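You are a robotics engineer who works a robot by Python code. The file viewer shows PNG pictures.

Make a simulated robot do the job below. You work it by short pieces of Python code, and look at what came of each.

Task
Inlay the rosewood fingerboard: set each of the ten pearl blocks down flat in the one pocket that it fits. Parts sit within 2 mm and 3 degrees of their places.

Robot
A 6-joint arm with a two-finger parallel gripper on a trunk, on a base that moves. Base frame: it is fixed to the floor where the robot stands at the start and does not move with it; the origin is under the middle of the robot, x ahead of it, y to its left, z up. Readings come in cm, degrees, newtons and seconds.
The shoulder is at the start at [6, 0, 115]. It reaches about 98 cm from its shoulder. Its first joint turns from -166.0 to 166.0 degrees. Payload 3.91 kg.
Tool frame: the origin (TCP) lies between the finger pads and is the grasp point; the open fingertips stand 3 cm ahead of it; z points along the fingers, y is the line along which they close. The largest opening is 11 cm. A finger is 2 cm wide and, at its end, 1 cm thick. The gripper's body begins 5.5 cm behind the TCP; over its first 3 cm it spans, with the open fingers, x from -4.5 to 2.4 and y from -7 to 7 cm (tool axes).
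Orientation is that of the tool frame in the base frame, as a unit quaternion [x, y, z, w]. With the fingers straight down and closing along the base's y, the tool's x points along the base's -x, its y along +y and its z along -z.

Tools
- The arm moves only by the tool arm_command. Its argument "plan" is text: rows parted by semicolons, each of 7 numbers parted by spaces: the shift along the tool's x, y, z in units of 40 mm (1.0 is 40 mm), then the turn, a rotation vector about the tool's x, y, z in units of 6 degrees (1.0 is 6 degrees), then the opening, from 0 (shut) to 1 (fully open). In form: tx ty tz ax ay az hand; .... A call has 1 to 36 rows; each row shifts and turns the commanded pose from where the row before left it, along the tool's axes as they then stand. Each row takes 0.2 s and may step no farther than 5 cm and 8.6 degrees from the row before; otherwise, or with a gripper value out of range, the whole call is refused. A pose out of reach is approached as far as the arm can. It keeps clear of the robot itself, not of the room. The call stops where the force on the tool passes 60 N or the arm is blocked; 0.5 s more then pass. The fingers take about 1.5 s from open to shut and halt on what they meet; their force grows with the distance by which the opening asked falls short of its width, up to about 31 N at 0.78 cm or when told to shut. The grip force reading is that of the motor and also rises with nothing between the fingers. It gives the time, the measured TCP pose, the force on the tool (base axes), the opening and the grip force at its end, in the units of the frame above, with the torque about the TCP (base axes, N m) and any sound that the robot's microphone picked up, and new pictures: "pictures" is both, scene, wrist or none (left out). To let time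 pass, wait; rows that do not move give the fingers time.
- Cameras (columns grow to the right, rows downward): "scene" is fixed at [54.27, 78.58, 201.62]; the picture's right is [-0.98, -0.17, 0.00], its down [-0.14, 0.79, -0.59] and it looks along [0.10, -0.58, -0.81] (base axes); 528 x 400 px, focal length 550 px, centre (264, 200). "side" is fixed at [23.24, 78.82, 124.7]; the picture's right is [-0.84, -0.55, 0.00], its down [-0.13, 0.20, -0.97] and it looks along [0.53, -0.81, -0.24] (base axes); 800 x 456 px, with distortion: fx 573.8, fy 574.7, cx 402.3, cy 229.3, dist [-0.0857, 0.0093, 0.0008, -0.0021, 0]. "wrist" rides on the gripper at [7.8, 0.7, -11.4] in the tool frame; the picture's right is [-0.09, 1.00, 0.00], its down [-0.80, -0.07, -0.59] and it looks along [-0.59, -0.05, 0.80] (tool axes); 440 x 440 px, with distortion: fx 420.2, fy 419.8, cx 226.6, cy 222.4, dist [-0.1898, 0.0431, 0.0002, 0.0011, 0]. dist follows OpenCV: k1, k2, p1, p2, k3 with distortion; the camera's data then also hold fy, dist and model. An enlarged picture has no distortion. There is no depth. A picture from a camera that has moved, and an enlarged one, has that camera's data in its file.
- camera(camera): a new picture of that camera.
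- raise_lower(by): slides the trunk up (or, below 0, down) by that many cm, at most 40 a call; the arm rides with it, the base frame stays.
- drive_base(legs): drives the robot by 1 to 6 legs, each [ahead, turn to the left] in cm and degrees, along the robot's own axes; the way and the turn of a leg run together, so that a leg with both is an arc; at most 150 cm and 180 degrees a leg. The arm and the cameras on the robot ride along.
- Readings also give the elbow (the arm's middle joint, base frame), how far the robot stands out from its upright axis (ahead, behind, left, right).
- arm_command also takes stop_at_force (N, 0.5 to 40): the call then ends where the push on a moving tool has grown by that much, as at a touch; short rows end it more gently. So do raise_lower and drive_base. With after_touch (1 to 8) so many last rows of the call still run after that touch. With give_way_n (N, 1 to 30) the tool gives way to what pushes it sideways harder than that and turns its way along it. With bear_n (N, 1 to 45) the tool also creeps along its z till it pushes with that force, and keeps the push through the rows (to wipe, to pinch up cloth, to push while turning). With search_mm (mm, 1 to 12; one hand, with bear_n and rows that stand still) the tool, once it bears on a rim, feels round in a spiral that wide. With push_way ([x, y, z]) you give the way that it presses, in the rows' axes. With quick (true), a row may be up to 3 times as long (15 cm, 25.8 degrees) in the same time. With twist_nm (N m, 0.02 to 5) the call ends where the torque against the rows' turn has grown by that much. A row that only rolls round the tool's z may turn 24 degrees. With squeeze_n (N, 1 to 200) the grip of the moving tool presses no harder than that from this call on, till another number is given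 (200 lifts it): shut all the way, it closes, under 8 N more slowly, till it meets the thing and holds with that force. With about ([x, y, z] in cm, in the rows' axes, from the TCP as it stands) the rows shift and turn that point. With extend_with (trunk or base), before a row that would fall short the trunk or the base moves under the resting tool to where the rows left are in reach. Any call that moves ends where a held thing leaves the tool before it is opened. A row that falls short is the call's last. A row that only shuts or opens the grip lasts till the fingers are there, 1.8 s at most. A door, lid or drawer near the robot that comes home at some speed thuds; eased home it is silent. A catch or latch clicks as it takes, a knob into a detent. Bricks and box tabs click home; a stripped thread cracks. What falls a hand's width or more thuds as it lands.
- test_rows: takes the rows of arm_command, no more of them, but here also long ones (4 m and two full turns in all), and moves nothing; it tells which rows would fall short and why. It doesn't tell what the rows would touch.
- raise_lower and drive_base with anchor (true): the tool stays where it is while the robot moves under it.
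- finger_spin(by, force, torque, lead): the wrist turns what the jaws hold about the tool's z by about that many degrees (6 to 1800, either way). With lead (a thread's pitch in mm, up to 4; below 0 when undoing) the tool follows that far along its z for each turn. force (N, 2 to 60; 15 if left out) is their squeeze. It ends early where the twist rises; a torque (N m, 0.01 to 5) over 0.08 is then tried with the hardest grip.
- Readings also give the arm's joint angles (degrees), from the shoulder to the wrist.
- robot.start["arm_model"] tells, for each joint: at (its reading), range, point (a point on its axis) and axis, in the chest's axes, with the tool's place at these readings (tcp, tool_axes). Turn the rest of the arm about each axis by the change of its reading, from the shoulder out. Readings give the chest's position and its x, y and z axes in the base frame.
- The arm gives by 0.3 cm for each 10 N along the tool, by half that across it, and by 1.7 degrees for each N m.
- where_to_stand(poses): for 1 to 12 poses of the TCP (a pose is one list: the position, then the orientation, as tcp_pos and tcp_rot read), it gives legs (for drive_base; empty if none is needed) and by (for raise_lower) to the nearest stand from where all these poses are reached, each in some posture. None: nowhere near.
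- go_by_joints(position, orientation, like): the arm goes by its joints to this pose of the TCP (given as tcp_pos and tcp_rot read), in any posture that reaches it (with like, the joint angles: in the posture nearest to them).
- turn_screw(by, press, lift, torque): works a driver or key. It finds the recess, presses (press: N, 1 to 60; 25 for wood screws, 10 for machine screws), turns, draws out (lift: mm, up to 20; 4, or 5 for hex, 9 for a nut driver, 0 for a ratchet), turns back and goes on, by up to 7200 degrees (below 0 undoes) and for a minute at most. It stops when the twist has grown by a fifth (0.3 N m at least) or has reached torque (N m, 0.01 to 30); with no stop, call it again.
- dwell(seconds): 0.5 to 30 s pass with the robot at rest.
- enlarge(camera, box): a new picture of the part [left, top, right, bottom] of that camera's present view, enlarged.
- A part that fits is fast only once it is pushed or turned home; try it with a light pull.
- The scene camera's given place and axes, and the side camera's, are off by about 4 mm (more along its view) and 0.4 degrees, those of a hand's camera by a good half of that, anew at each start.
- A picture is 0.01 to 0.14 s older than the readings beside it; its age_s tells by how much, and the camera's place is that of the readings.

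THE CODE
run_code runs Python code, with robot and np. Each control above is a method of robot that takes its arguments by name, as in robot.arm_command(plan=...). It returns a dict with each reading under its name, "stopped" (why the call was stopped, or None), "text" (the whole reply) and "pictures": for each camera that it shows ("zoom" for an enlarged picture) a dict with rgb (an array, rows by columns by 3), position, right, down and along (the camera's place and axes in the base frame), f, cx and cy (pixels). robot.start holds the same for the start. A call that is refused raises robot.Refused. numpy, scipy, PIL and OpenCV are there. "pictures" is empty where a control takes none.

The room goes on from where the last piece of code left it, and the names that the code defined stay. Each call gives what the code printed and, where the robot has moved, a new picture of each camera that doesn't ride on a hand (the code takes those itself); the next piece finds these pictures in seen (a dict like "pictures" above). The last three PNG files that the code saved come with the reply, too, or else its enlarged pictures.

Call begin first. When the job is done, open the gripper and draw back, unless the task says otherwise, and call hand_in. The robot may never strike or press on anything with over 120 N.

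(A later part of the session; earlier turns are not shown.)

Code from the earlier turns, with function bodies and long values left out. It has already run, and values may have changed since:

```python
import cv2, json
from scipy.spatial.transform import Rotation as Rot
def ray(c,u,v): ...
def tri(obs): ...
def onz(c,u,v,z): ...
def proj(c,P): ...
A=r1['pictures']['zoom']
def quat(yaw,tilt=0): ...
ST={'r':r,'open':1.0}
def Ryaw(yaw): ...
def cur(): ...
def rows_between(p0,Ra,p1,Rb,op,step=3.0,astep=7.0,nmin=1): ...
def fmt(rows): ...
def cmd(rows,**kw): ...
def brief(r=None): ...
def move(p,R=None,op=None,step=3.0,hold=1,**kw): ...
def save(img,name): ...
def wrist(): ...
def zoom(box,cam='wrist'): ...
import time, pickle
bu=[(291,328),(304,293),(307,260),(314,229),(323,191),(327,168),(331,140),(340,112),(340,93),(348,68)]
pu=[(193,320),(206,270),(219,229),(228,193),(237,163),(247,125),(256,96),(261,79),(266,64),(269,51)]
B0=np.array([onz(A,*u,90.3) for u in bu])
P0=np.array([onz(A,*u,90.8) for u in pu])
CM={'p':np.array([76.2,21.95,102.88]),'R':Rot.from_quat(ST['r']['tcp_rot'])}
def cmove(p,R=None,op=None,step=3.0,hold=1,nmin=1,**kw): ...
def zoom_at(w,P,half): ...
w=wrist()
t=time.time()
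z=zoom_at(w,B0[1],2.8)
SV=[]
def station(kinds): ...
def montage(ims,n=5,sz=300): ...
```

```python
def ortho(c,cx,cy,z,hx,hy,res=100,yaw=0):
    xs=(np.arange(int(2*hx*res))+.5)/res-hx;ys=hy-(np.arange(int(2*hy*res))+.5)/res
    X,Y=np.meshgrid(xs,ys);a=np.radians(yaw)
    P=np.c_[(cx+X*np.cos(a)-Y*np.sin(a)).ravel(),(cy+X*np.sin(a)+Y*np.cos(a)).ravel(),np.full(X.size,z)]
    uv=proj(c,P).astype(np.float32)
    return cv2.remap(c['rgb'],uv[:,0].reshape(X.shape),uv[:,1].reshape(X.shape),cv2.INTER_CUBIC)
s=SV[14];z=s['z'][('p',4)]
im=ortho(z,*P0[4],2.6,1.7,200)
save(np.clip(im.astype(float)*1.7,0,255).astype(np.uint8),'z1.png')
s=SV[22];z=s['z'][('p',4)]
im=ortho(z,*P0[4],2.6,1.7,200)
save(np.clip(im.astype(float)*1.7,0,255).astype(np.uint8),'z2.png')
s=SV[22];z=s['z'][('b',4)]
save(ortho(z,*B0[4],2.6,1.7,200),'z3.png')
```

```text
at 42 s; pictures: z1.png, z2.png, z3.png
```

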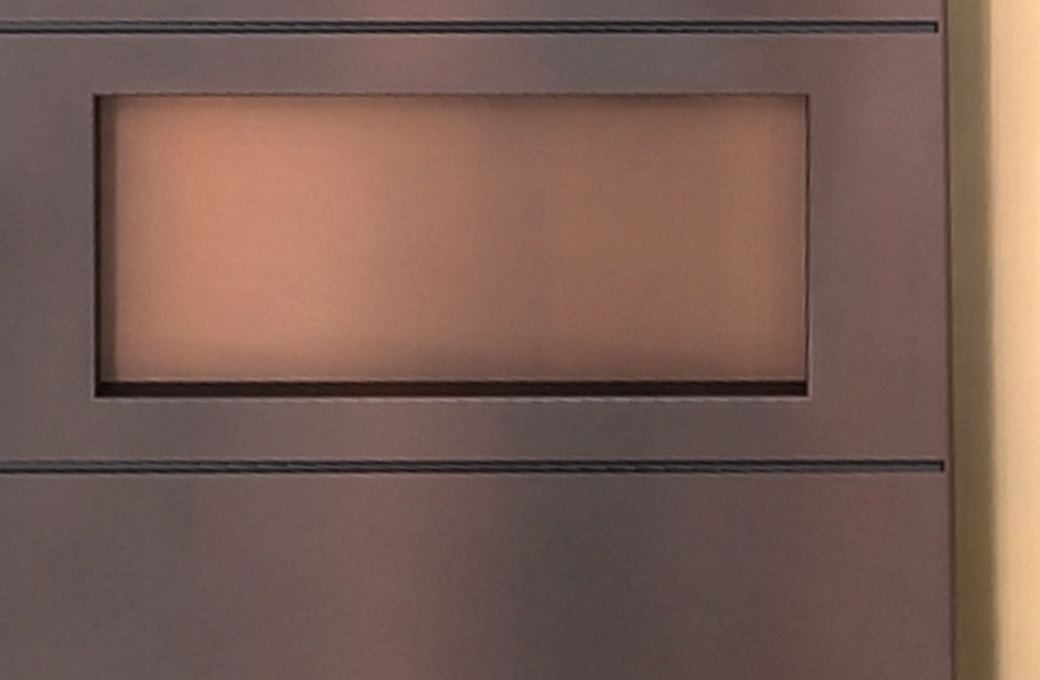

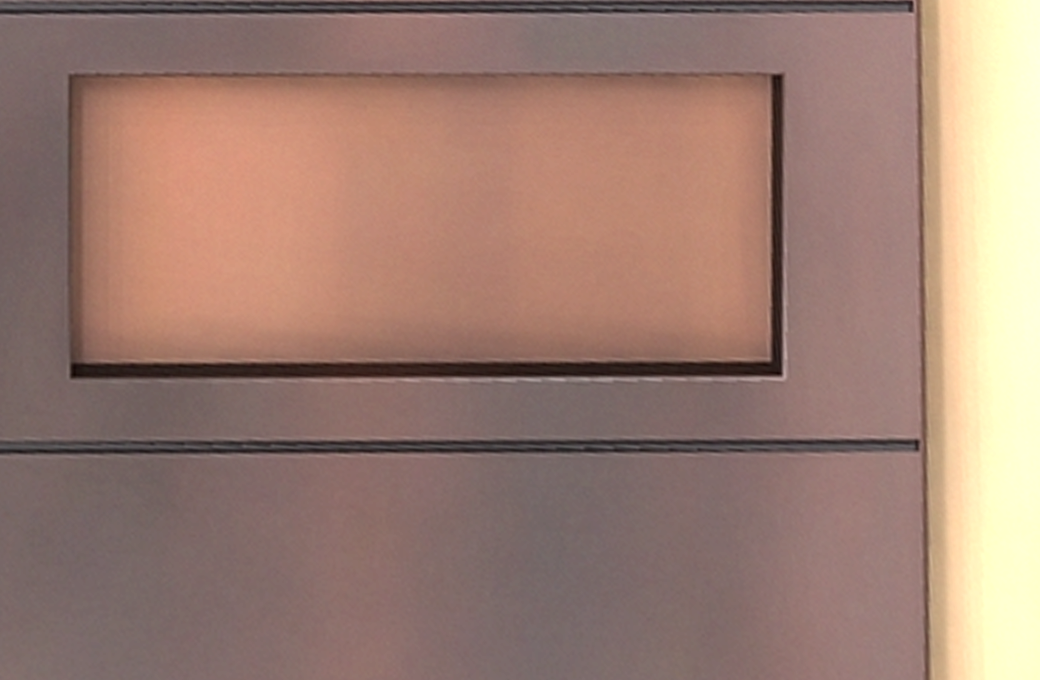

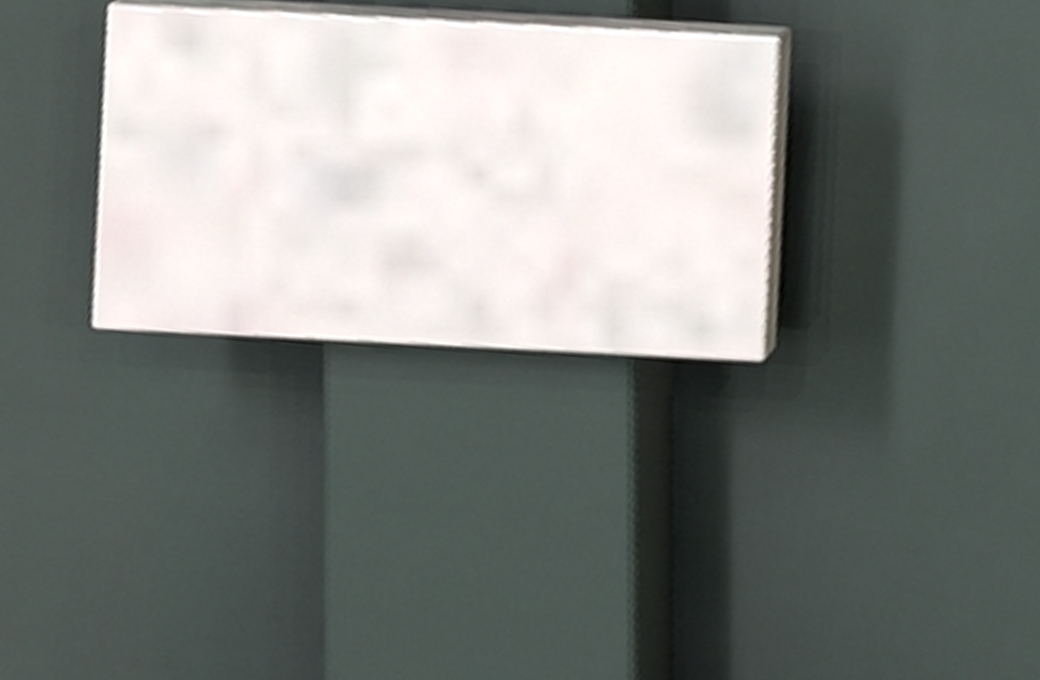

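```python
from scipy import ndimage as ndi
def samp(c,P,img=None):
    uv=proj(c,P.reshape(-1,3));img=c['rgb'].astype(np.float32) if img is None else img
    out=np.stack([ndi.map_coordinates(img[...,k],[uv[:,1]-0.5,uv[:,0]-0.5],order=1,mode='nearest') for k in range(3)],-1)
    return out.reshape(P.shape[:-1]+(3,))
def rect_edges(rc):
    x,y,a,L,W=rc;a=np.radians(a);ex=np.array([np.cos(a),np.sin(a)]);ey=np.array([-ex[1],ex[0]]);c=np.array([x,y])
    # name: (mid, outward normal, tangent, half length)
    return {'N':(c+ey*W/2,ey,ex,L/2),'S':(c-ey*W/2,-ey,ex,L/2),'E':(c+ex*L/2,ex,ey,W/2),'W':(c-ex*L/2,-ex,ey,W/2)}
def edge_pts(c,z,edge,lo,hi,feat,nseg=6,frac=0.85,sig=0.012):
    m,n,t,h=edge;ds=np.arange(lo-0.04,hi+0.04,0.004);out=[]
    bs=np.linspace(-h*frac,h*frac,nseg+1)
    for a,b in zip(bs[:-1],bs[1:]):
        ss=np.linspace(a,b,30)
        XY=m+ds[:,None,None]*n+ss[None,:,None]*t
        P=np.concatenate([XY,np.full(XY.shape[:2]+(1,),z)],-1)
        pr=feat(samp(c,P).mean(1))
        g=ndi.gaussian_filter1d(pr,sig/0.004,order=1)
        g2=g.copy();g2[(ds<lo)|(ds>hi)]=-1e9;k=int(np.argmax(g2))
        den=g[k-1]-2*g[k]+g[k+1];dk=np.clip(0.5*(g[k-1]-g[k+1])/den,-1,1) if den<0 else 0
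        out.append([*(m+(ds[k]+dk*0.004)*n+(a+b)/2*t),g[k]])
    return np.array(out)
lum=lambda p:p.mean(-1)
nlum=lambda p:-p.mean(-1)
nred=lambda p:-(p[...,0]-p[...,2])/(p.mean(-1)+20)*100
def fit_rect(E,rc):
    from scipy.optimize import least_squares
    def res(q):
        ed=rect_edges(q);return np.concatenate([(E[k][:,:2]-ed[k][0])@ed[k][1] for k in E])
    s=least_squares(res,rc,loss='soft_l1',f_scale=0.005)
    return s.x,np.abs(res(s.x)).max()
def init_rect(c,P,mask_fn,hx=2.7,hy=2.0):
    im=ortho(c,*P,hx,hy,100).astype(float);m=mask_fn(im)
    m=ndi.binary_opening(m,iterations=3);lab,n=ndi.label(m)
    best=None
    for j in range(1,n+1):
        yy,xx=np.nonzero(lab==j)
        if len(yy)<8000: continue
        d=np.hypot(xx.mean()-hx*100,yy.mean()-hy*100)
        if best is None or d<best[0]: best=(d,xx,yy)
    _,xx,yy=best
    pts=np.c_[(xx+.5)-hx*100,hy*100-(yy+.5)].astype(np.float32)
    (x,y),(a,b),ang=cv2.minAreaRect(pts)
    while ang>45: ang-=90;a,b=b,a
    while ang<-45: ang+=90;a,b=b,a
    return np.array([P[0]+x/100,P[1]+y/100,ang,a/100,b/100])
def bmask(im):
    l=im.mean(-1);t=np.percentile(l,95);return (l>0.76*t)&(im[...,2]>0.75*im[...,0])
def pmask(im):
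    q=ndi.gaussian_filter((im[...,0]-im[...,2])/(im.mean(-1)+20),2)
    return (q>0.26)&(im[...,1]<0.8*im[...,0])&(im[...,0]>55)
def fit_block(c,P,rc=None,rng=0.08):
    if rc is None: rc=init_rect(c,P,bmask)
    for it in range(2):
        ed=rect_edges(rc);E={}
        for k,e in ed.items():
            vis=(c['position'][:2]-e[0])@e[1]/(c['position'][2]-P[2])*0.3
            hi=rng if vis<0.025 else min(rng,vis*0.5)
            E[k]=edge_pts(c,P[2],e,-rng,hi,nlum,nseg=6 if k in 'NS' else 3)
        rc,err=fit_rect(E,rc)
    return rc,err,E
def fit_pocket(c,P,rc=None,sides='NSEW'):
    if rc is None:
        rc=init_rect(c,P,pmask);rc[2]=0.3;first=True
    else: first=False
    for it in range(3):
        ed=rect_edges(rc);E={}
        for k,e in ed.items():
            wall=-(c['position'][:2]-e[0])@e[1]/(c['position'][2]-P[2])*0.2
            lo,hi=(-0.05,0.05)
            if first and it==0: lo,hi=(-0.03,max(wall,0)+(0.08 if k in 'NS' else 0.2))
            E[k]=edge_pts(c,P[2],e,lo,hi,lum if wall>0.012 else nred,nseg=6 if k in 'NS' else 3)
        rc,err=fit_rect(E,rc)
    return rc,err,E
OB={}
for si,s in enumerate(SV):
    for (k,i),c in s['z'].items():
        try:
            OB[(si,k,i)]=(fit_block(c,B0[i]) if k=='b' else fit_pocket(c,P0[i]))
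        except Exception as e: print('fail',si,k,i,e)
for k in 'bp':
    for i in range(10):
        for (si,kk,ii),v in OB.items():
            if kk==k and ii==i: print(k,i,si,v[0],round(v[1],3))
```

```text
b 0 0 [69.775 27.936  0.151  3.494  1.439] 0.001
b 0 19 [69.851 27.82   0.152  3.524  1.453] 0.001
b 1 0 [69.208 23.239  5.994  4.128  0.801] 0.001
b 1 1 [69.095 23.086  5.954  4.153  0.808] 0.001
b 1 19 [69.277 23.076  5.978  4.156  0.81 ] 0.002
b 1 20 [69.069 23.1    5.799  4.164  0.814] 0.002
b 2 1 [69.676 18.704  0.198  3.033  2.043] 0.002
b 2 2 [69.718 18.542  0.114  3.054  2.06 ] 0.001
b 2 19 [69.865 18.683  0.269  3.037  2.049] 0.002
b 2 20 [69.65  18.698  0.081  3.041  2.054] 0.002
b 3 2 [69.718 13.958 -2.845  3.849  1.025] 0.002
b 3 3 [69.603 13.977 -2.807  3.831  1.021] 0.001
b 3 20 [69.649 14.136 -2.857  3.828  1.021] 0.001
b 3 21 [69.696 14.014 -2.89   3.857  1.027] 0.001
b 4 3 [69.47   8.524 -2.721  3.351  1.62 ] 0.002
b 4 4 [69.682  8.426 -2.81   3.372  1.632] 0.001
b 4 5 [69.623  8.369 -2.856  3.362  1.629] 0.001
b 4 20 [69.517  8.68  -2.787  3.348  1.62 ] 0.003
b 4 21 [69.564  8.517 -2.808  3.371  1.631] 0.002
b 4 22 [69.527  8.598 -2.842  3.364  1.628] 0.001
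b 5 4 [69.82   4.756 -2.777  4.326  0.723] 0.001
b 5 5 [69.759  4.702 -2.842  4.314  0.721] 0.001
b 5 21 [69.702  4.845 -2.745  4.325  0.721] 0.002
b 5 22 [69.667  4.929 -2.788  4.317  0.72 ] 0.002
b 6 5 [69.944  0.335 -2.797  2.88   2.3  ] 0.002
b 6 6 [69.913  0.326 -2.802  2.877  2.3  ] 0.001
b 6 22 [69.857  0.559 -2.746  2.875  2.299] 0.002
b 6 23 [69.861  0.338 -2.89   2.896  2.315] 0.001
b 7 6 [69.739 -4.427  3.269  3.67   1.215] 0.001
b 7 7 [69.81  -4.517  3.071  3.672  1.215] 0.001
b 7 22 [69.681 -4.195  3.34   3.67   1.212] 0.002
b 7 23 [69.681 -4.449  3.141  3.694  1.22 ] 0.001
b 7 24 [69.618 -4.557  3.106  3.705  1.225] 0.002
b 8 6 [70.223 -7.684  3.281  3.983  0.908] 0.001
b 8 7 [70.289 -7.78   3.086  3.987  0.91 ] 0.001
b 8 8 [70.327 -7.74   3.08   4.006  0.913] 0.001
b 8 23 [70.167 -7.727  3.17   4.005  0.912] 0.001
b 8 24 [70.108 -7.856  3.115  4.021  0.918] 0.002
b 9 7 [ 69.943 -12.201   3.155   3.192   1.818] 0.002
b 9 8 [ 69.982 -12.192   3.15    3.209   1.83 ] 0.002
b 9 9 [ 69.906 -12.172   3.046   3.193   1.822] 0.001
b 9 23 [ 69.823 -12.168   3.281   3.203   1.823] 0.002
b 9 24 [ 69.763 -12.328   3.2     3.214   1.837] 0.002
b 9 25 [ 69.975 -12.193   3.142   3.197   1.824] 0.002
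p 0 18 [81.273 28.858  0.078  2.955  2.377] 0.004
p 0 19 [81.179 28.953  0.228  3.145  2.514] 0.053
p 1 17 [81.374 22.144  0.161  3.087  2.107] 0.003
p 1 18 [81.28  22.253  0.196  3.109  2.122] 0.004
p 1 19 [81.281 22.295  0.138  3.087  2.113] 0.003
p 1 20 [81.085 22.263 -0.018  3.094  2.12 ] 0.002
p 2 16 [81.264 16.277  0.037  3.266  1.897] 0.002
p 2 17 [81.385 16.307  0.276  3.237  1.876] 0.002
p 2 19 [81.277 16.641  0.204  3.242  2.286] 0.003
p 2 20 [81.073 16.393  0.023  3.244  1.888] 0.003
p 3 15 [81.288 10.96   0.064  3.42   1.693] 0.004
p 3 16 [81.265 11.04   0.086  3.42   1.69 ] 0.004
p 3 20 [81.062 11.356  0.037  3.399  2.036] 0.004
p 3 21 [81.177 11.018  0.074  3.417  1.697] 0.003
p 4 14 [81.227  6.312  0.036  3.577  1.516] 0.005
p 4 15 [81.288  6.306  0.221  3.569  1.509] 0.005
p 4 21 [81.168  6.348  0.165  3.57   1.516] 0.004
p 4 22 [81.1    6.412  0.134  3.565  1.518] 0.003
p 5 13 [81.245  0.192  0.135  3.752  1.289] 0.002
p 5 14 [81.223  0.268  0.162  3.726  1.278] 0.003
p 5 21 [81.155  0.422  0.203  3.732  1.527] 0.004
p 5 22 [81.097  0.366  0.224  3.715  1.278] 0.003
p 5 23 [81.166  0.093  0.017  3.741  1.289] 0.002
p 6 12 [81.123 -4.923  0.024  3.874  1.083] 0.003
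p 6 13 [81.249 -4.914  0.299  3.901  1.088] 0.005
p 6 22 [81.094 -4.608  0.274  3.872  1.283] 0.003
p 6 23 [81.155 -5.014  0.092  3.892  1.09 ] 0.003
p 6 24 [81.129 -5.145  0.063  3.909  1.097] 0.002
p 7 11 [81.207 -7.984  0.09   4.034  0.973] 0.002
p 7 12 [81.121 -7.841  0.137  4.027  0.969] 0.004
p 7 13 [81.254 -7.848  0.365  4.056  0.977] 0.007
p 7 23 [81.15  -7.951  0.176  4.046  0.975] 0.003
p 7 24 [81.128 -8.099  0.114  4.067  0.985] 0.002
p 8 10 [ 81.302 -10.705   0.101   4.226   0.88 ] 0.002
p 8 11 [ 81.207 -10.588   0.136   4.188   0.871] 0.003
p 8 12 [ 81.115 -10.439   0.159   4.175   0.866] 0.003
p 8 23 [ 81.143 -10.563   0.213   4.198   0.873] 0.003
p 8 24 [ 81.127 -10.732   0.124   4.22    0.88 ] 0.002
p 8 25 [ 81.256 -10.63    0.081   4.194   0.875] 0.002
p 9 10 [ 81.304 -13.046   0.123   4.383   0.789] 0.003
p 9 11 [ 81.205 -12.842   0.159   4.34    0.907] 0.005
p 9 12 [ 81.111 -12.687   0.169   4.325   0.9  ] 0.011
p 9 23 [ 81.138 -12.827   0.193   4.358   0.905] 0.003
p 9 24 [ 81.126 -13.074   0.173   4.376   0.788] 0.003
p 9 25 [ 81.255 -12.889   0.082   4.35    0.917] 0.003
at 42 s; pictures: none, as the robot has not moved
```

```python
from scipy.optimize import least_squares
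PW=[2.37,2.115,1.885,1.69,1.513,1.283,1.088,0.973,0.873,0.785];PL=[2.95,3.09,3.25,3.415,3.57,3.73,3.89,4.045,4.2,4.36]
for (si,k,i),v in list(OB.items()):
    if k=='p' and (abs(v[0][4]-PW[i])>0.04 or abs(v[0][3]-PL[i])>0.06):
        rc=v[0].copy();rc[1]=rc[1]-rc[4]/2+PW[i]/2;rc[4]=PW[i]
        if abs(v[0][3]-PL[i])>0.06: del OB[(si,k,i)];continue
        OB[(si,k,i)]=fit_pocket(SV[si]['z'][(k,i)],P0[i],rc);print(si,i,OB[(si,k,i)][:2])
def camR(c):
    M=np.c_[c['right'],c['down'],c['along']];U,_,Vt=np.linalg.svd(M);return Rot.from_matrix(U@Vt)
def corners(rc,z):
    x,y,a,L,W=rc;a=np.radians(a);ex=np.array([np.cos(a),np.sin(a),0]);ey=np.array([-ex[1],ex[0],0]);c=np.array([x,y,z])
    return np.array([c+sx*ex*L/2+sy*ey*W/2 for sx,sy in((-1,1),(1,1),(1,-1),(-1,-1))])
# edge observations as camera-frame rays
def edge_rays(c,E,z):
    out={}
    for k,e in E.items():
        P=np.c_[e[:,:2],np.full(len(e),z)];uv=proj(c,P)
        out[k]=np.c_[(uv[:,0]-c['cx'])/c['f'],(uv[:,1]-c['cy'])/c['f'],np.ones(len(e))]
    return out
RAYS={key:edge_rays(SV[key[0]]['z'][key[1:]],v[2],90.3 if key[1]=='b' else 90.8) for key,v in OB.items()}
def ray_res(C,R,rays,rc,z):
    ed=rect_edges(rc);out=[]
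    for k,d in rays.items():
        D=d@R.T;P=C+D*((z-C[2])/D[:,2])[:,None]
        out.append((P[:,:2]-ed[k][0])@ed[k][1])
    return np.concatenate(out)
objs=[(k,i) for k in 'bp' for i in range(10)]
x0=np.concatenate([np.zeros(3),[90.3,90.8],np.concatenate([np.median([v[0] for kk,v in OB.items() if kk[1:]==o],0) for o in objs]),np.zeros(6*len(SV))])
CR=[camR(s['w']) for s in SV];CP=[np.array(s['w']['position']) for s in SV];TP=[np.array(s['r']['tcp_pos']) for s in SV]
def unpack(x): return x[:3],x[3:5],x[5:105].reshape(20,5),x[105:].reshape(-1,6)
def stpose(si,m,d):
    dR=Rot.from_rotvec(np.radians(d[3:]))
    return TP[si]+d[:3]+dR.apply(CP[si]-TP[si]),(dR*CR[si]*Rot.from_rotvec(np.radians(m))).as_matrix()
def res(x):
    m,zz,rcs,ds=unpack(x);out=[m/0.3,(ds/np.array([.07,.07,.07,.12,.12,.12])).ravel()]
    ps=[stpose(si,m,ds[si]) for si in range(len(SV))]
    for (si,k,i),rays in RAYS.items():
        out.append(ray_res(*ps[si],rays,rcs[objs.index((k,i))],zz[int(k=='p')])/(0.002 if k=='b' else 0.004))
    return np.concatenate(out)
t=time.time();sol=least_squares(res,x0,max_nfev=8);print(time.time()-t,sol.cost,len(sol.fun))
m,zz,rcs,ds=unpack(sol.x);cov=np.linalg.inv(sol.jac.T@sol.jac);print(m,zz,np.sqrt(np.diag(cov))[:5]);print(rcs)
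for si in range(len(SV)): print(si,ds[si],TP[si]+ds[si][:3]-SV[si]['cm'][0],(Rot.from_rotvec(np.radians(ds[si][3:]))*Rot.from_quat(SV[si]['r']['tcp_rot'])*Ryaw(-90).inv()).as_rotvec(degrees=True))
```

```text
11 9 (array([ 81.205, -12.906,   0.201,   4.339,   0.779]), np.float64(0.006508873816458576))
12 9 (array([ 81.11 , -12.747,   0.154,   4.324,   0.781]), np.float64(0.009133547266205008))
19 2 (array([81.277, 16.443,  0.231,  3.241,  1.891]), np.float64(0.0038535269221262386))
20 3 (array([81.062, 11.183,  0.113,  3.398,  1.689]), np.float64(0.003332654286822549))
21 5 (array([81.155,  0.304,  0.229,  3.731,  1.292]), np.float64(0.003473890150362025))
22 6 (array([81.094, -4.705,  0.287,  3.872,  1.089]), np.float64(0.003918783562747057))
23 9 (array([ 81.138, -12.885,   0.254,   4.357,   0.788]), np.float64(0.0027355277439436096))
25 9 (array([ 81.254, -12.955,   0.102,   4.349,   0.786]), np.float64(0.002321510830832295))
12.702426195144653 287.24660385390143 1743
[-0.324  0.178  0.101] [90.222 90.651] [0.034 0.047 0.053 0.026 0.026]
[[ 69.79   27.652   0.038   3.542   1.464]
 [ 69.205  22.869   5.86    4.187   0.818]
 [ 69.788  18.432   0.093   3.061   2.07 ]
 [ 69.787  13.826  -2.893   3.859   1.031]
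 [ 69.652   8.306  -2.87    3.379   1.64 ]
 [ 69.788   4.611  -2.87    4.339   0.727]
 [ 69.973   0.203  -2.868   2.897   2.322]
 [ 69.792  -4.601   3.148   3.698   1.227]
 [ 70.28   -7.9     3.121   4.018   0.919]
 [ 69.936 -12.376   3.172   3.218   1.841]
 [ 81.313  28.676  -0.013   2.969   2.392]
 [ 81.316  22.016   0.022   3.128   2.143]
 [ 81.313  16.075   0.047   3.285   1.915]
 [ 81.312  10.787   0.046   3.445   1.712]
 [ 81.311   6.072   0.084   3.604   1.533]
 [ 81.312  -0.051   0.084   3.765   1.3  ]
 [ 81.313  -5.202   0.098   3.924   1.102]
 [ 81.316  -8.169   0.13    4.083   0.988]
 [ 81.317 -10.814   0.119   4.239   0.884]
 [ 81.318 -13.169   0.132   4.398   0.795]]
0 [-0.033 -0.048  0.153 -0.146  0.012 -0.101] [-0.133  0.012  0.103] [-0.227 -0.231 -0.019]
1 [ 0.053 -0.032  0.056 -0.017 -0.044 -0.034] [ 0.113  0.068 -0.084] [-0.098 -0.287  0.047]
2 [ 0.016  0.019 -0.079  0.054  0.064 -0.015] [0.096 0.129 0.091] [-0.027 -0.179  0.066]
3 [ 0.111  0.035  0.031 -0.068 -0.109  0.005] [ 0.081  0.175 -0.039] [-0.149 -0.352  0.086]
4 [-0.085  0.029 -0.085 -0.086  0.047 -0.032] [-0.215  0.039 -0.155] [-0.167 -0.196  0.049]
5 [-0.022  0.072  0.005  0.043  0.047 -0.025] [-0.162  0.092 -0.065] [-0.038 -0.196  0.056]
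6 [ 0.001  0.047  0.028  0.028  0.    -0.056] [-0.039  0.117  0.258] [-0.053 -0.243  0.025]
7 [-0.073  0.089  0.027  0.018  0.023  0.069] [-0.263 -0.001  0.237] [-0.063 -0.22   0.15 ]
8 [-0.096 -0.033 -0.062  0.072  0.093  0.018] [-0.236 -0.143  0.058] [-0.009 -0.15   0.099]
9 [-0.02  -0.021  0.053 -0.055  0.031  0.126] [-0.14  -0.201  0.203] [-0.136 -0.212  0.207]
10 [-0.04   0.035 -0.109 -0.042  0.036  0.014] [ 0.1    0.015 -0.029] [-0.123 -0.045  0.014]
11 [ 0.048  0.02   0.055 -0.027 -0.04   0.05 ] [-0.092 -0.07   0.205] [-0.189 -0.202  0.05 ]
12 [ 0.128 -0.049  0.079 -0.01  -0.065  0.115] [ 0.108 -0.099  0.189] [-0.172 -0.227  0.115]
13 [-0.01  -0.079 -0.105 -0.051 -0.09  -0.032] [-0.04  -0.029  0.105] [-0.213 -0.252 -0.032]
14 [ 0.025 -0.05  -0.017 -0.092 -0.032  0.042] [ 0.155 -0.09  -0.017] [-0.254 -0.194  0.042]
15 [-0.038  0.023 -0.018 -0.125 -0.032 -0.015] [-0.018 -0.097  0.052] [-0.287 -0.194 -0.015]
16 [-0.003 -0.033 -0.061 -0.044  0.046 -0.017] [-0.143 -0.023  0.009] [-0.206 -0.116 -0.016]
17 [-0.109  0.092  0.083 -0.06   0.017 -0.135] [-0.219  0.062  0.273] [-0.222 -0.145 -0.135]
18 [-0.028 -0.033 -0.093  0.04  -0.05  -0.047] [-0.128 -0.113  0.007] [-0.122 -0.212  0.034]
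19 [-0.103 -0.002  0.076  0.128 -0.023 -0.064] [-0.203  0.028  0.026] [ 0.047 -0.266  0.017]
20 [ 0.117 -0.058  0.069  0.074  0.049  0.035] [ 0.007 -0.118  0.149] [-0.007 -0.032  0.116]
21 [ 0.008 -0.023 -0.048  0.025 -0.051  0.031] [-0.152 -0.113  0.152] [-0.056 -0.132  0.112]
22 [ 0.073 -0.124  0.054  0.059 -0.037 -0.02 ] [-0.047 -0.114  0.084] [-0.022 -0.118 -0.02 ]
23 [ 0.029  0.043 -0.058 -0.026 -0.044  0.071] [0.039 0.033 0.182] [-0.107 -0.125  0.071]
24 [ 0.099  0.064 -0.115  0.192  0.04   0.012] [ 0.079 -0.046 -0.025] [ 0.111 -0.041  0.093]
25 [-0.047  0.019  0.083  0.064  0.088  0.005] [0.013 0.019 0.263] [-0.017  0.007  0.005]
at 42 s; pictures: none, as the robot has not moved
```

```python
MNT=m.copy();ZB,ZP=zz;RB=rcs[:10].copy();RP=rcs[10:].copy()
def fixcam(c):
    c=dict(c);M=(camR(c)*Rot.from_rotvec(np.radians(MNT))).as_matrix()
    c['right'],c['down'],c['along']=M[:,0],M[:,1],M[:,2];c['position']=np.array(c['position'],float);return c
def Z(box): return fixcam(zoom(box))
def W(): return fixcam(wrist())
cmove([81.3,6.1,100],op=0.42,hold=4)
cmove([81.3,6.1,95.2],hold=2);brief()
w=W();save(w['rgb'],'w.png')
z=Z([150,90,310,250]);save(z['rgb'],'z1.png')
z=Z([150,110,225,185]);save(z['rgb'],'z2.png')
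print(proj(w,[[81.3,6.1,ZP],np.array(ST['r']['tcp_pos'])-[0,0,3]]))
```

```text
t 44.9 pos [81.38, 6.11, 95.32] rpy [  0.    -0.32 -90.  ] F [0.7, -0.3, -0.2] T [-0.02, 0.0, 0.0] w 4.59 ff 0.1
[[222.689 144.788]
 [224.578 163.811]]
at 45 s; pictures: scene, side, w.png, z1.png, z2.png
```

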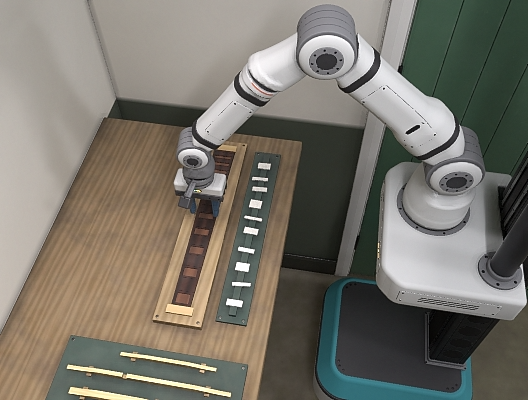

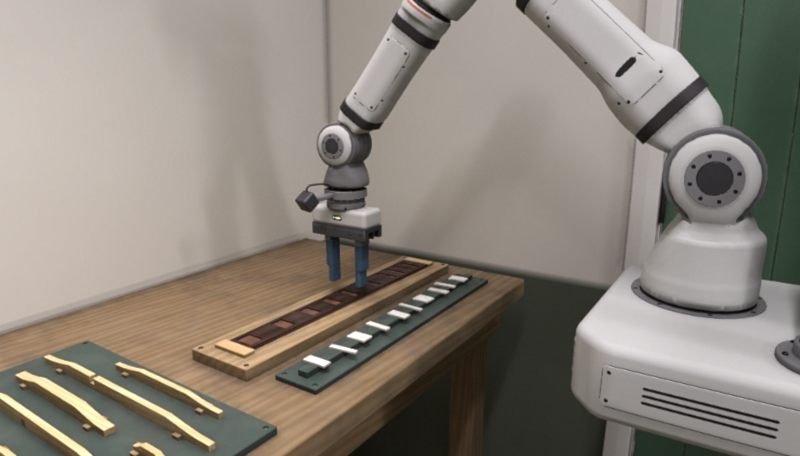

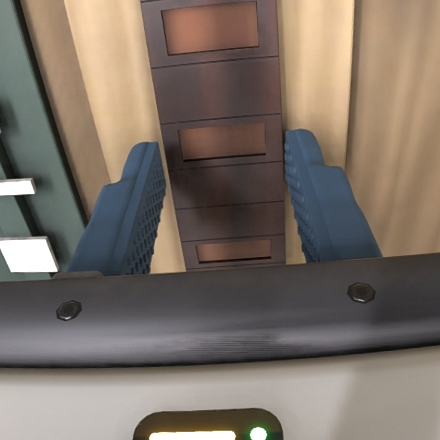

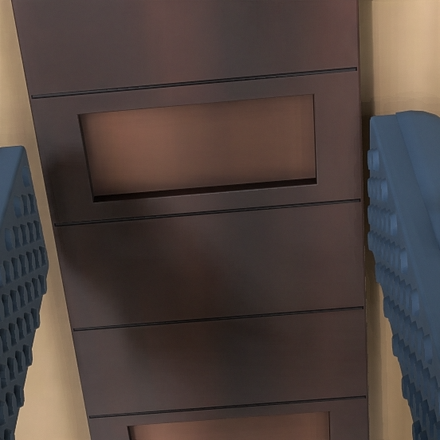

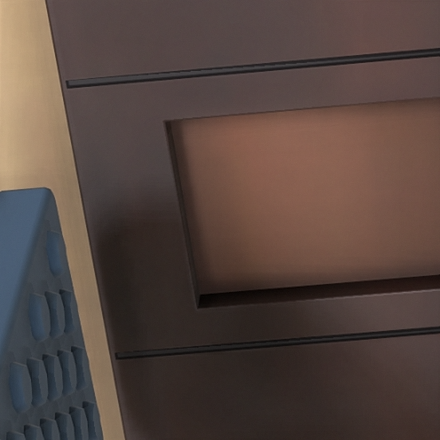

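```python
def prof(c,z,edge,feat,rng,frac=0.7,sig=0.015):
    m,n,t,h=edge;ds=np.arange(-rng,rng+1e-6,0.005);ss=np.linspace(-h*frac,h*frac,40)
    XY=m+ds[:,None,None]*n+ss[None,:,None]*t
    P=np.concatenate([XY,np.full(XY.shape[:2]+(1,),z)],-1)
    return ds,ndi.gaussian_filter1d(feat(samp(c,P).mean(1)),sig/0.005,order=1)
def coarse_pocket(c,rc,z):
    im=ortho(c,rc[0],rc[1],z,3.0,2.0,100).astype(float)
    q=np.clip((im[...,0]-im[...,2])/(im.mean(-1)+20),0.1,0.35)
    wall=(c['position'][1]-rc[1])/(c['position'][2]-z)*0.2
    L,Wd=int(rc[3]*100),int((rc[4]-wall)*100)
    a=ndi.uniform_filter(q,(Wd,L))*Wd*L;b=ndi.uniform_filter(q,(Wd+24,L+24))*(Wd+24)*(L+24)
    sc=a/(Wd*L)-(b-a)/((Wd+24)*(L+24)-Wd*L)
    sub=sc[150:250,250:350];iy,ix=np.unravel_index(np.argmax(sub),sub.shape)
    r=rc.copy();r[0]+=(ix-50)/100;r[1]+=-(iy-50)/100-wall/2
    return r
def see_pocket(c,i):
    rc=coarse_pocket(c,RP[i],ZP)
    for it in range(3):
        ed=rect_edges(rc);E={}
        for k,e in ed.items():
            wall=-(c['position'][:2]-e[0])@e[1]/(c['position'][2]-ZP)*0.2
            g=0.08 if it==0 else 0.04
            E[k]=edge_pts(c,ZP,e,-g,g,lum if wall>0.008 else nred,nseg=6 if k in 'NS' else 3,frac=0.8)
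        rc,err=fit_rect(E,rc)
    return rc,err,E
def see_block(c,i):
    return fit_block(c,np.array([*RB[i][:2],ZB]))
def solve_pose(w,items,tiltsig=0.12):
    # items: (rays, rc, z, sigma). returns true TCP position and rotation (camera-defined)
    T=np.array(ST['r']['tcp_pos']);Rt=Rot.from_quat(ST['r']['tcp_rot']);Rc=camR(w);off=w['position']-T
    def f(d):
        dR=Rot.from_rotvec(np.radians(d[3:]));C=T+d[:3]+dR.apply(off);R=(dR*Rc).as_matrix()
        return np.concatenate([d/np.array([.3,.3,.3,tiltsig,tiltsig,.3])]+[ray_res(C,R,ra,rc,z)/sg for ra,rc,z,sg in items])
    s=least_squares(f,np.zeros(6),loss='soft_l1');d=s.x;dR=Rot.from_rotvec(np.radians(d[3:]))
    return dict(p=T+d[:3],R=dR*Rt,C=T+d[:3]+dR.apply(off),Rc=dR*Rc,err=float(np.sqrt(np.mean(s.fun[6:]**2))),d=d)
def zoom_rect(w,rc,z,mar=0.55):
    r=np.array(rc,float).copy();r[3:]+=2*mar;uv=proj(w,corners(r,z))
    lo=np.clip(uv.min(0),0,440);hi=np.clip(uv.max(0),0,440);return Z([*lo,*hi])
def visible(w,rc,z,top=8,bot=255):
    P=corners(rc,z);d=P-w['position']
    if (d@w['along']/np.linalg.norm(d,axis=1)).min()<0.8: return False
    uv=proj(w,P);return uv[:,1].min()>top and uv[:,1].max()<bot
def localize(targets,keep=None):
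    w=W();items=[]
    for k,i in targets:
        rc,z=(RB[i],ZB) if k=='b' else (RP[i],ZP)
        c=zoom_rect(w,rc,z);f,err,E=(see_block if k=='b' else see_pocket)(c,i)
        if keep is not None: keep.append(c)
        if err>0.02 or abs(f[3]/rc[3]-1)>0.035 or abs(f[4]-rc[4])>0.07: print('  bad fit',k,i,f,err);continue
        items.append((edge_rays(c,E,z),rc,z,0.002 if k=='b' else 0.004))
    L=solve_pose(w,items);L['w']=w;L['n']=len(items);return L
def ang(R): return (R*Ryaw(-90).inv()).as_rotvec(degrees=True)
def rep(L): print('  cmd',CM['p'],'read',ST['r']['tcp_pos'],'true',L['p'],'true-cmd',L['p']-CM['p'],'ang',ang(L['R']),'err %.2f'%L['err'],L['n'])
tg=[('p',4),('p',3)]
rep(localize(tg));rep(localize(tg));rep(localize(tg[:1]))
for d in ([0,0,0],[.05,0,0],[.05,0,0],[-.05,0,0],[-.05,0,0],[0,.05,0],[0,.05,0],[0,-.05,0],[0,-.05,0],[0,0,-.05],[0,0,-.05],[0,0,.05],[0,0,.05]):
    cmove(CM['p']+d,hold=2);rep(localize(tg))
```

```text
cmd [81.3  6.1 95.2] read [81.38, 6.11, 95.32] true [81.385  6.052 95.425] true-cmd [ 0.085 -0.048  0.225] ang [-0.53  -0.007  0.014] err 0.62 2
  cmd [81.3  6.1 95.2] read [81.38, 6.11, 95.32] true [81.385  6.052 95.425] true-cmd [ 0.085 -0.048  0.225] ang [-0.529 -0.007  0.013] err 0.62 2
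  cmd [81.3  6.1 95.2] read [81.38, 6.11, 95.32] true [81.384  6.032 95.405] true-cmd [ 0.084 -0.068  0.205] ang [-0.415 -0.01   0.049] err 0.44 1
  cmd [81.3  6.1 95.2] read [81.39, 6.11, 95.33] true [81.386  6.05  95.44 ] true-cmd [ 0.086 -0.05   0.24 ] ang [-0.512 -0.019  0.026] err 0.62 2
  cmd [81.35  6.1  95.2 ] read [81.3, 6.19, 95.22] true [81.21   6.296 95.199] true-cmd [-0.14   0.196 -0.001] ang [-0.44  -0.012 -0.067] err 0.59 2
  cmd [81.4  6.1 95.2] read [81.35, 6.15, 95.34] true [81.344  6.231 95.294] true-cmd [-0.056  0.131  0.094] ang [-0.57  -0.023 -0.052] err 0.61 2
  cmd [81.35  6.1  95.2 ] read [81.35, 6.15, 95.34] true [81.344  6.231 95.294] true-cmd [-0.006  0.131  0.094] ang [-0.57  -0.019 -0.054] err 0.61 2
  cmd [81.3  6.1 95.2] read [81.3, 6.12, 95.23] true [81.282  6.147 95.244] true-cmd [-0.018  0.047  0.044] ang [-0.516 -0.017 -0.056] err 0.61 2
  cmd [81.3   6.15 95.2 ] read [81.31, 6.12, 95.09] true [81.277  6.08  95.03 ] true-cmd [-0.023 -0.07  -0.17 ] ang [-0.48  -0.013 -0.141] err 0.62 2
  cmd [81.3  6.2 95.2] read [81.31, 6.12, 95.09] true [81.276  6.077 95.03 ] true-cmd [-0.024 -0.123 -0.17 ] ang [-0.484 -0.015 -0.139] err 0.60 2
  cmd [81.3   6.15 95.2 ] read [81.31, 6.12, 95.09] true [81.275  6.079 95.032] true-cmd [-0.025 -0.071 -0.168] ang [-0.489 -0.02  -0.133] err 0.60 2
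  cmd [81.3  6.1 95.2] read [81.26, 6.34, 95.08] true [81.236  6.3   94.943] true-cmd [-0.064  0.2   -0.257] ang [-0.544  0.008 -0.069] err 0.60 2
  cmd [81.3   6.1  95.15] read [81.13, 6.19, 95.09] true [81.031  6.14  95.07 ] true-cmd [-0.269  0.04  -0.08 ] ang [-0.499 -0.052  0.027] err 0.61 2
  cmd [81.3  6.1 95.1] read [81.16, 6.2, 95.06] true [81.07   6.15  95.035] true-cmd [-0.23   0.05  -0.065] ang [-0.489 -0.05   0.03 ] err 0.59 2
  cmd [81.3   6.1  95.15] read [81.16, 6.2, 95.06] true [81.069  6.151 95.035] true-cmd [-0.231  0.051 -0.115] ang [-0.492 -0.053  0.029] err 0.59 2
  cmd [81.3  6.1 95.2] read [81.08, 6.18, 95.13] true [81.139  6.228 95.131] true-cmd [-0.161  0.128 -0.069] ang [-0.408  0.012 -0.069] err 0.55 2
at 54 s; pictures: scene, side, 245_zoom.png, 248_zoom.png, 249_zoom.png
```

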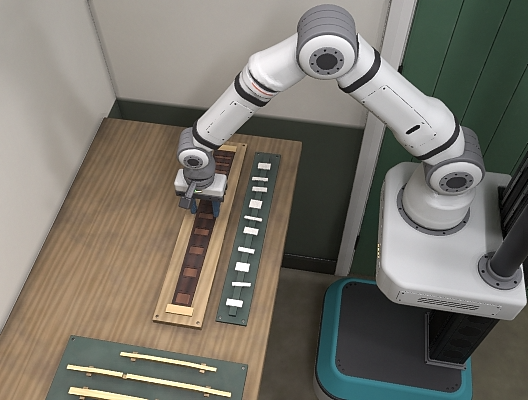

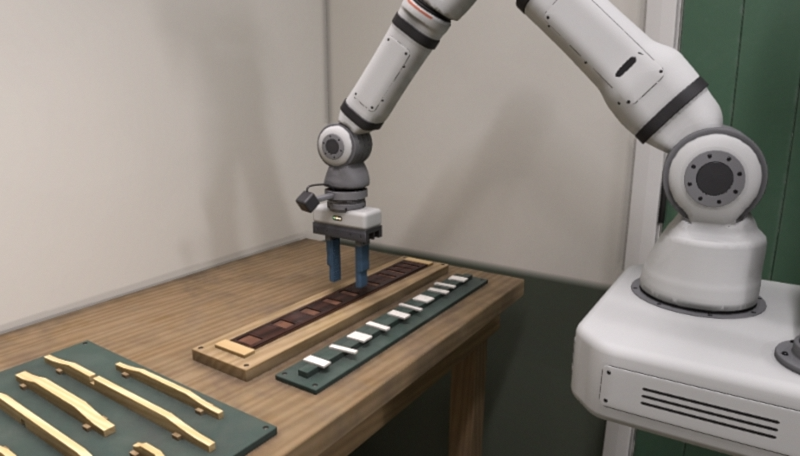

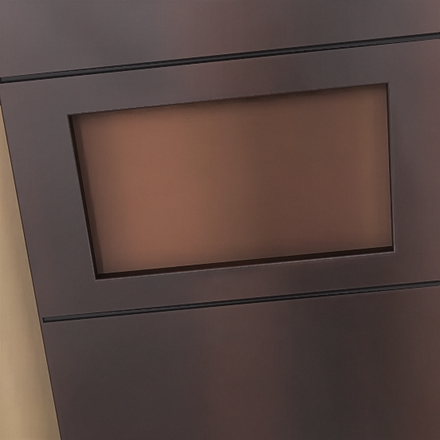

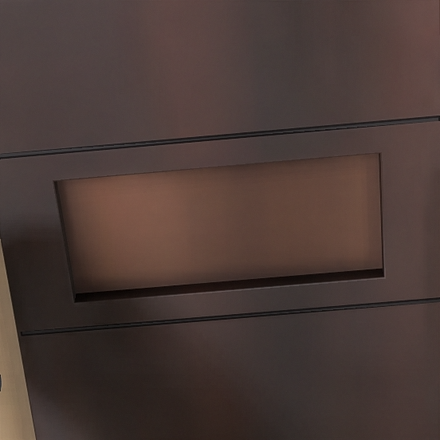

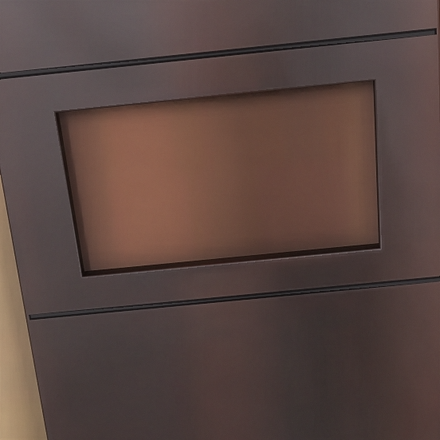

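```python
LOG=[]
def trial(d,hold=2,**kw):
    t0=ST['r']['clock'];cmove(CM['p']+np.array(d,float),hold=hold,**kw);r=ST['r'];L=localize([('p',4)])
    LOG.append((CM['p'].copy(),{k:v for k,v in r.items() if k!='pictures'},L['p'],ang(L['R'])))
    print(d,'dt %.1f'%(r['clock']-t0),'read-cmd',(np.array(r['tcp_pos'])-CM['p']).round(2),'true-cmd',(L['p']-CM['p']).round(2),ang(L['R']).round(2),r['joint angles'],r['chest position'],r['trunk travel left (down, up)'])
    return L
for i in range(3): trial([0,0,0],hold=8)
for i in range(8): trial([0,0.03,0])
for i in range(8): trial([0,-0.03,0])
for i in range(4): trial([0,0,0.5]);trial([0,0,-0.5])
```

```text
[0, 0, 0] dt 1.9 read-cmd [-0.22  0.08 -0.07] true-cmd [-0.17  0.11 -0.08] [-0.38 -0.01 -0.01] [-6.8, 39.5, 0.0, 104.5, -0.5, 36.0, 97.3] [22.3, 0.03, 114.92] [-57.5, 3.5]
[0, 0, 0] dt 1.9 read-cmd [-0.22  0.08 -0.07] true-cmd [-0.16  0.11 -0.08] [-0.38 -0.01 -0.02] [-6.8, 39.5, 0.0, 104.5, -0.5, 36.0, 97.3] [22.3, 0.03, 114.92] [-57.5, 3.5]
[0, 0, 0] dt 1.9 read-cmd [-0.22  0.08 -0.07] true-cmd [-0.16  0.11 -0.08] [-0.37 -0.01 -0.01] [-6.8, 39.5, 0.0, 104.5, -0.5, 36.0, 97.3] [22.3, 0.03, 114.92] [-57.5, 3.5]
[0, 0.03, 0] dt 0.7 read-cmd [-0.22  0.05 -0.07] true-cmd [-0.16  0.08 -0.08] [-0.38 -0.01 -0.01] [-6.8, 39.5, 0.0, 104.5, -0.5, 36.0, 97.3] [22.3, 0.03, 114.92] [-57.5, 3.5]
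[0, 0.03, 0] dt 0.7 read-cmd [-0.07  0.05  0.11] true-cmd [-0.12  0.09  0.03] [-0.39 -0.02 -0.04] [-6.8, 39.4, 0.0, 104.4, -0.5, 36.1, 97.3] [22.3, 0.03, 114.92] [-57.5, 3.5]
[0, 0.03, 0] dt 0.7 read-cmd [-0.07  0.02  0.1 ] true-cmd [-0.12  0.06  0.02] [-0.39 -0.02 -0.05] [-6.8, 39.5, 0.0, 104.4, -0.5, 36.1, 97.3] [22.3, 0.03, 114.92] [-57.5, 3.5]
[0, 0.03, 0] dt 0.7 read-cmd [-0.13  0.05  0.08] true-cmd [-0.2   0.03  0.04] [-0.43 -0.01  0.03] [-6.9, 39.5, 0.0, 104.4, -0.6, 36.1, 97.4] [22.3, 0.03, 114.92] [-57.5, 3.5]
[0, 0.03, 0] dt 0.7 read-cmd [-0.14  0.02  0.08] true-cmd [-0.21  0.    0.04] [-0.43 -0.01  0.04] [-6.9, 39.5, 0.0, 104.4, -0.5, 36.1, 97.4] [22.3, 0.03, 114.92] [-57.5, 3.5]
[0, 0.03, 0] dt 0.7 read-cmd [-0.14 -0.01  0.09] true-cmd [-0.21 -0.03  0.05] [-0.43 -0.01  0.05] [-6.9, 39.5, 0.0, 104.4, -0.5, 36.1, 97.4] [22.3, 0.03, 114.92] [-57.5, 3.5]
[0, 0.03, 0] dt 0.7 read-cmd [-0.04  0.03 -0.01] true-cmd [-0.    0.04 -0.09] [-0.41 -0.02 -0.03] [-7.0, 39.5, 0.0, 104.4, -0.6, 36.1, 97.5] [22.3, 0.03, 114.92] [-57.5, 3.5]
[0, 0.03, 0] dt 0.7 read-cmd [-0.05 -0.01 -0.01] true-cmd [-0.01 -0.   -0.09] [-0.41 -0.02 -0.01] [-7.0, 39.5, 0.0, 104.4, -0.5, 36.1, 97.5] [22.3, 0.03, 114.92] [-57.5, 3.5]
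[0, -0.03, 0] dt 0.7 read-cmd [-0.04  0.02 -0.01] true-cmd [-0.    0.03 -0.09] [-0.41 -0.02 -0.02] [-7.0, 39.5, 0.0, 104.4, -0.5, 36.1, 97.5] [22.3, 0.03, 114.92] [-57.5, 3.5]
[0, -0.03, 0] dt 0.7 read-cmd [-0.05  0.05 -0.01] true-cmd [-0.01  0.06 -0.09] [-0.41 -0.02 -0.03] [-7.0, 39.5, 0.0, 104.4, -0.5, 36.1, 97.5] [22.3, 0.03, 114.92] [-57.5, 3.5]
[0, -0.03, 0] dt 0.7 read-cmd [-0.05  0.08 -0.01] true-cmd [-0.01  0.09 -0.09] [-0.41 -0.02 -0.02] [-7.0, 39.5, 0.0, 104.4, -0.5, 36.1, 97.5] [22.3, 0.03, 114.92] [-57.5, 3.5]
[0, -0.03, 0] dt 0.7 read-cmd [-0.07  0.11  0.  ] true-cmd [-0.    0.05 -0.04] [-0.41 -0.02 -0.09] [-6.9, 39.6, 0.0, 104.3, -0.5, 36.1, 97.4] [22.3, 0.04, 114.92] [-57.5, 3.5]
[0, -0.03, 0] dt 0.7 read-cmd [ 0.07  0.01 -0.02] true-cmd [-0.04  0.04 -0.08] [-0.4  -0.01 -0.01] [-6.8, 39.6, 0.0, 104.3, -0.5, 36.1, 97.3] [22.31, 0.03, 114.92] [-57.5, 3.5]
[0, -0.03, 0] dt 0.7 read-cmd [ 0.06  0.05 -0.02] true-cmd [-0.05  0.09 -0.08] [-0.4  -0.02 -0.01] [-6.8, 39.6, 0.0, 104.3, -0.5, 36.1, 97.3] [22.3, 0.03, 114.92] [-57.5, 3.5]
[0, -0.03, 0] dt 0.7 read-cmd [ 0.06  0.08 -0.02] true-cmd [-0.05  0.12 -0.08] [-0.4  -0.02 -0.01] [-6.8, 39.6, 0.0, 104.3, -0.5, 36.1, 97.3] [22.3, 0.03, 114.92] [-57.5, 3.5]
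[0, -0.03, 0] dt 0.7 read-cmd [0.02 0.11 0.07] true-cmd [-0.1   0.08 -0.05] [-0.4  -0.01  0.  ] [-6.8, 39.5, 0.0, 104.4, -0.5, 36.1, 97.3] [22.31, 0.03, 114.92] [-57.5, 3.5]
[0, 0, 0.5] dt 0.7 read-cmd [0.03 0.1  0.05] true-cmd [ 0.07  0.05 -0.02] [-0.39 -0.02  0.  ] [-6.8, 38.9, 0.0, 104.3, -0.5, 36.7, 97.3] [22.32, 0.04, 114.92] [-57.5, 3.5]
[0, 0, -0.5] dt 0.7 read-cmd [0.13 0.06 0.02] true-cmd [ 0.32  0.04 -0.11] [-0.43 -0.01  0.08] [-6.8, 39.6, 0.0, 104.3, -0.5, 36.1, 97.3] [22.29, 0.03, 114.93] [-57.5, 3.5]
[0, 0, 0.5] dt 0.7 read-cmd [-0.06  0.03 -0.02] true-cmd [-0.07  0.18  0.02] [-0.39 -0.01 -0.04] [-6.8, 39.1, 0.0, 104.2, -0.5, 36.7, 97.3] [22.31, 0.04, 114.92] [-57.5, 3.5]
[0, 0, -0.5] dt 0.7 read-cmd [ 0.08  0.2  -0.01] true-cmd [ 0.11  0.19 -0.17] [-0.41 -0.01 -0.  ] [-6.9, 39.6, 0.0, 104.2, -0.6, 36.2, 97.4] [22.29, 0.03, 114.93] [-57.5, 3.5]
[0, 0, 0.5] dt 0.7 read-cmd [-0.05  0.08 -0.03] true-cmd [ 0.02  0.12 -0.06] [-0.38 -0.    0.17] [-6.8, 39.0, 0.0, 104.3, -0.5, 36.7, 97.2] [22.32, 0.04, 114.92] [-57.5, 3.5]
[0, 0, -0.5] dt 0.7 read-cmd [-0.04  0.11  0.14] true-cmd [-0.    0.14  0.11] [-0.39 -0.02 -0.03] [-6.8, 39.6, 0.0, 104.2, -0.5, 36.2, 97.3] [22.28, 0.03, 114.93] [-57.5, 3.5]
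[0, 0, 0.5] dt 0.7 read-cmd [-0.01  0.04  0.06] true-cmd [ 0.06 -0.03  0.01] [-0.38 -0.02 -0.05] [-6.8, 39.1, 0.0, 104.2, -0.5, 36.7, 97.3] [22.31, 0.04, 114.92] [-57.5, 3.5]
[0, 0, -0.5] dt 0.7 read-cmd [0.08 0.05 0.14] true-cmd [ 0.1  -0.04  0.13] [-0.4  -0.02  0.02] [-6.8, 39.5, 0.0, 104.2, -0.5, 36.3, 97.3] [22.29, 0.03, 114.93] [-57.5, 3.5]
at 76 s; pictures: scene, side, 325_zoom.png, 328_zoom.png, 331_zoom.png
```

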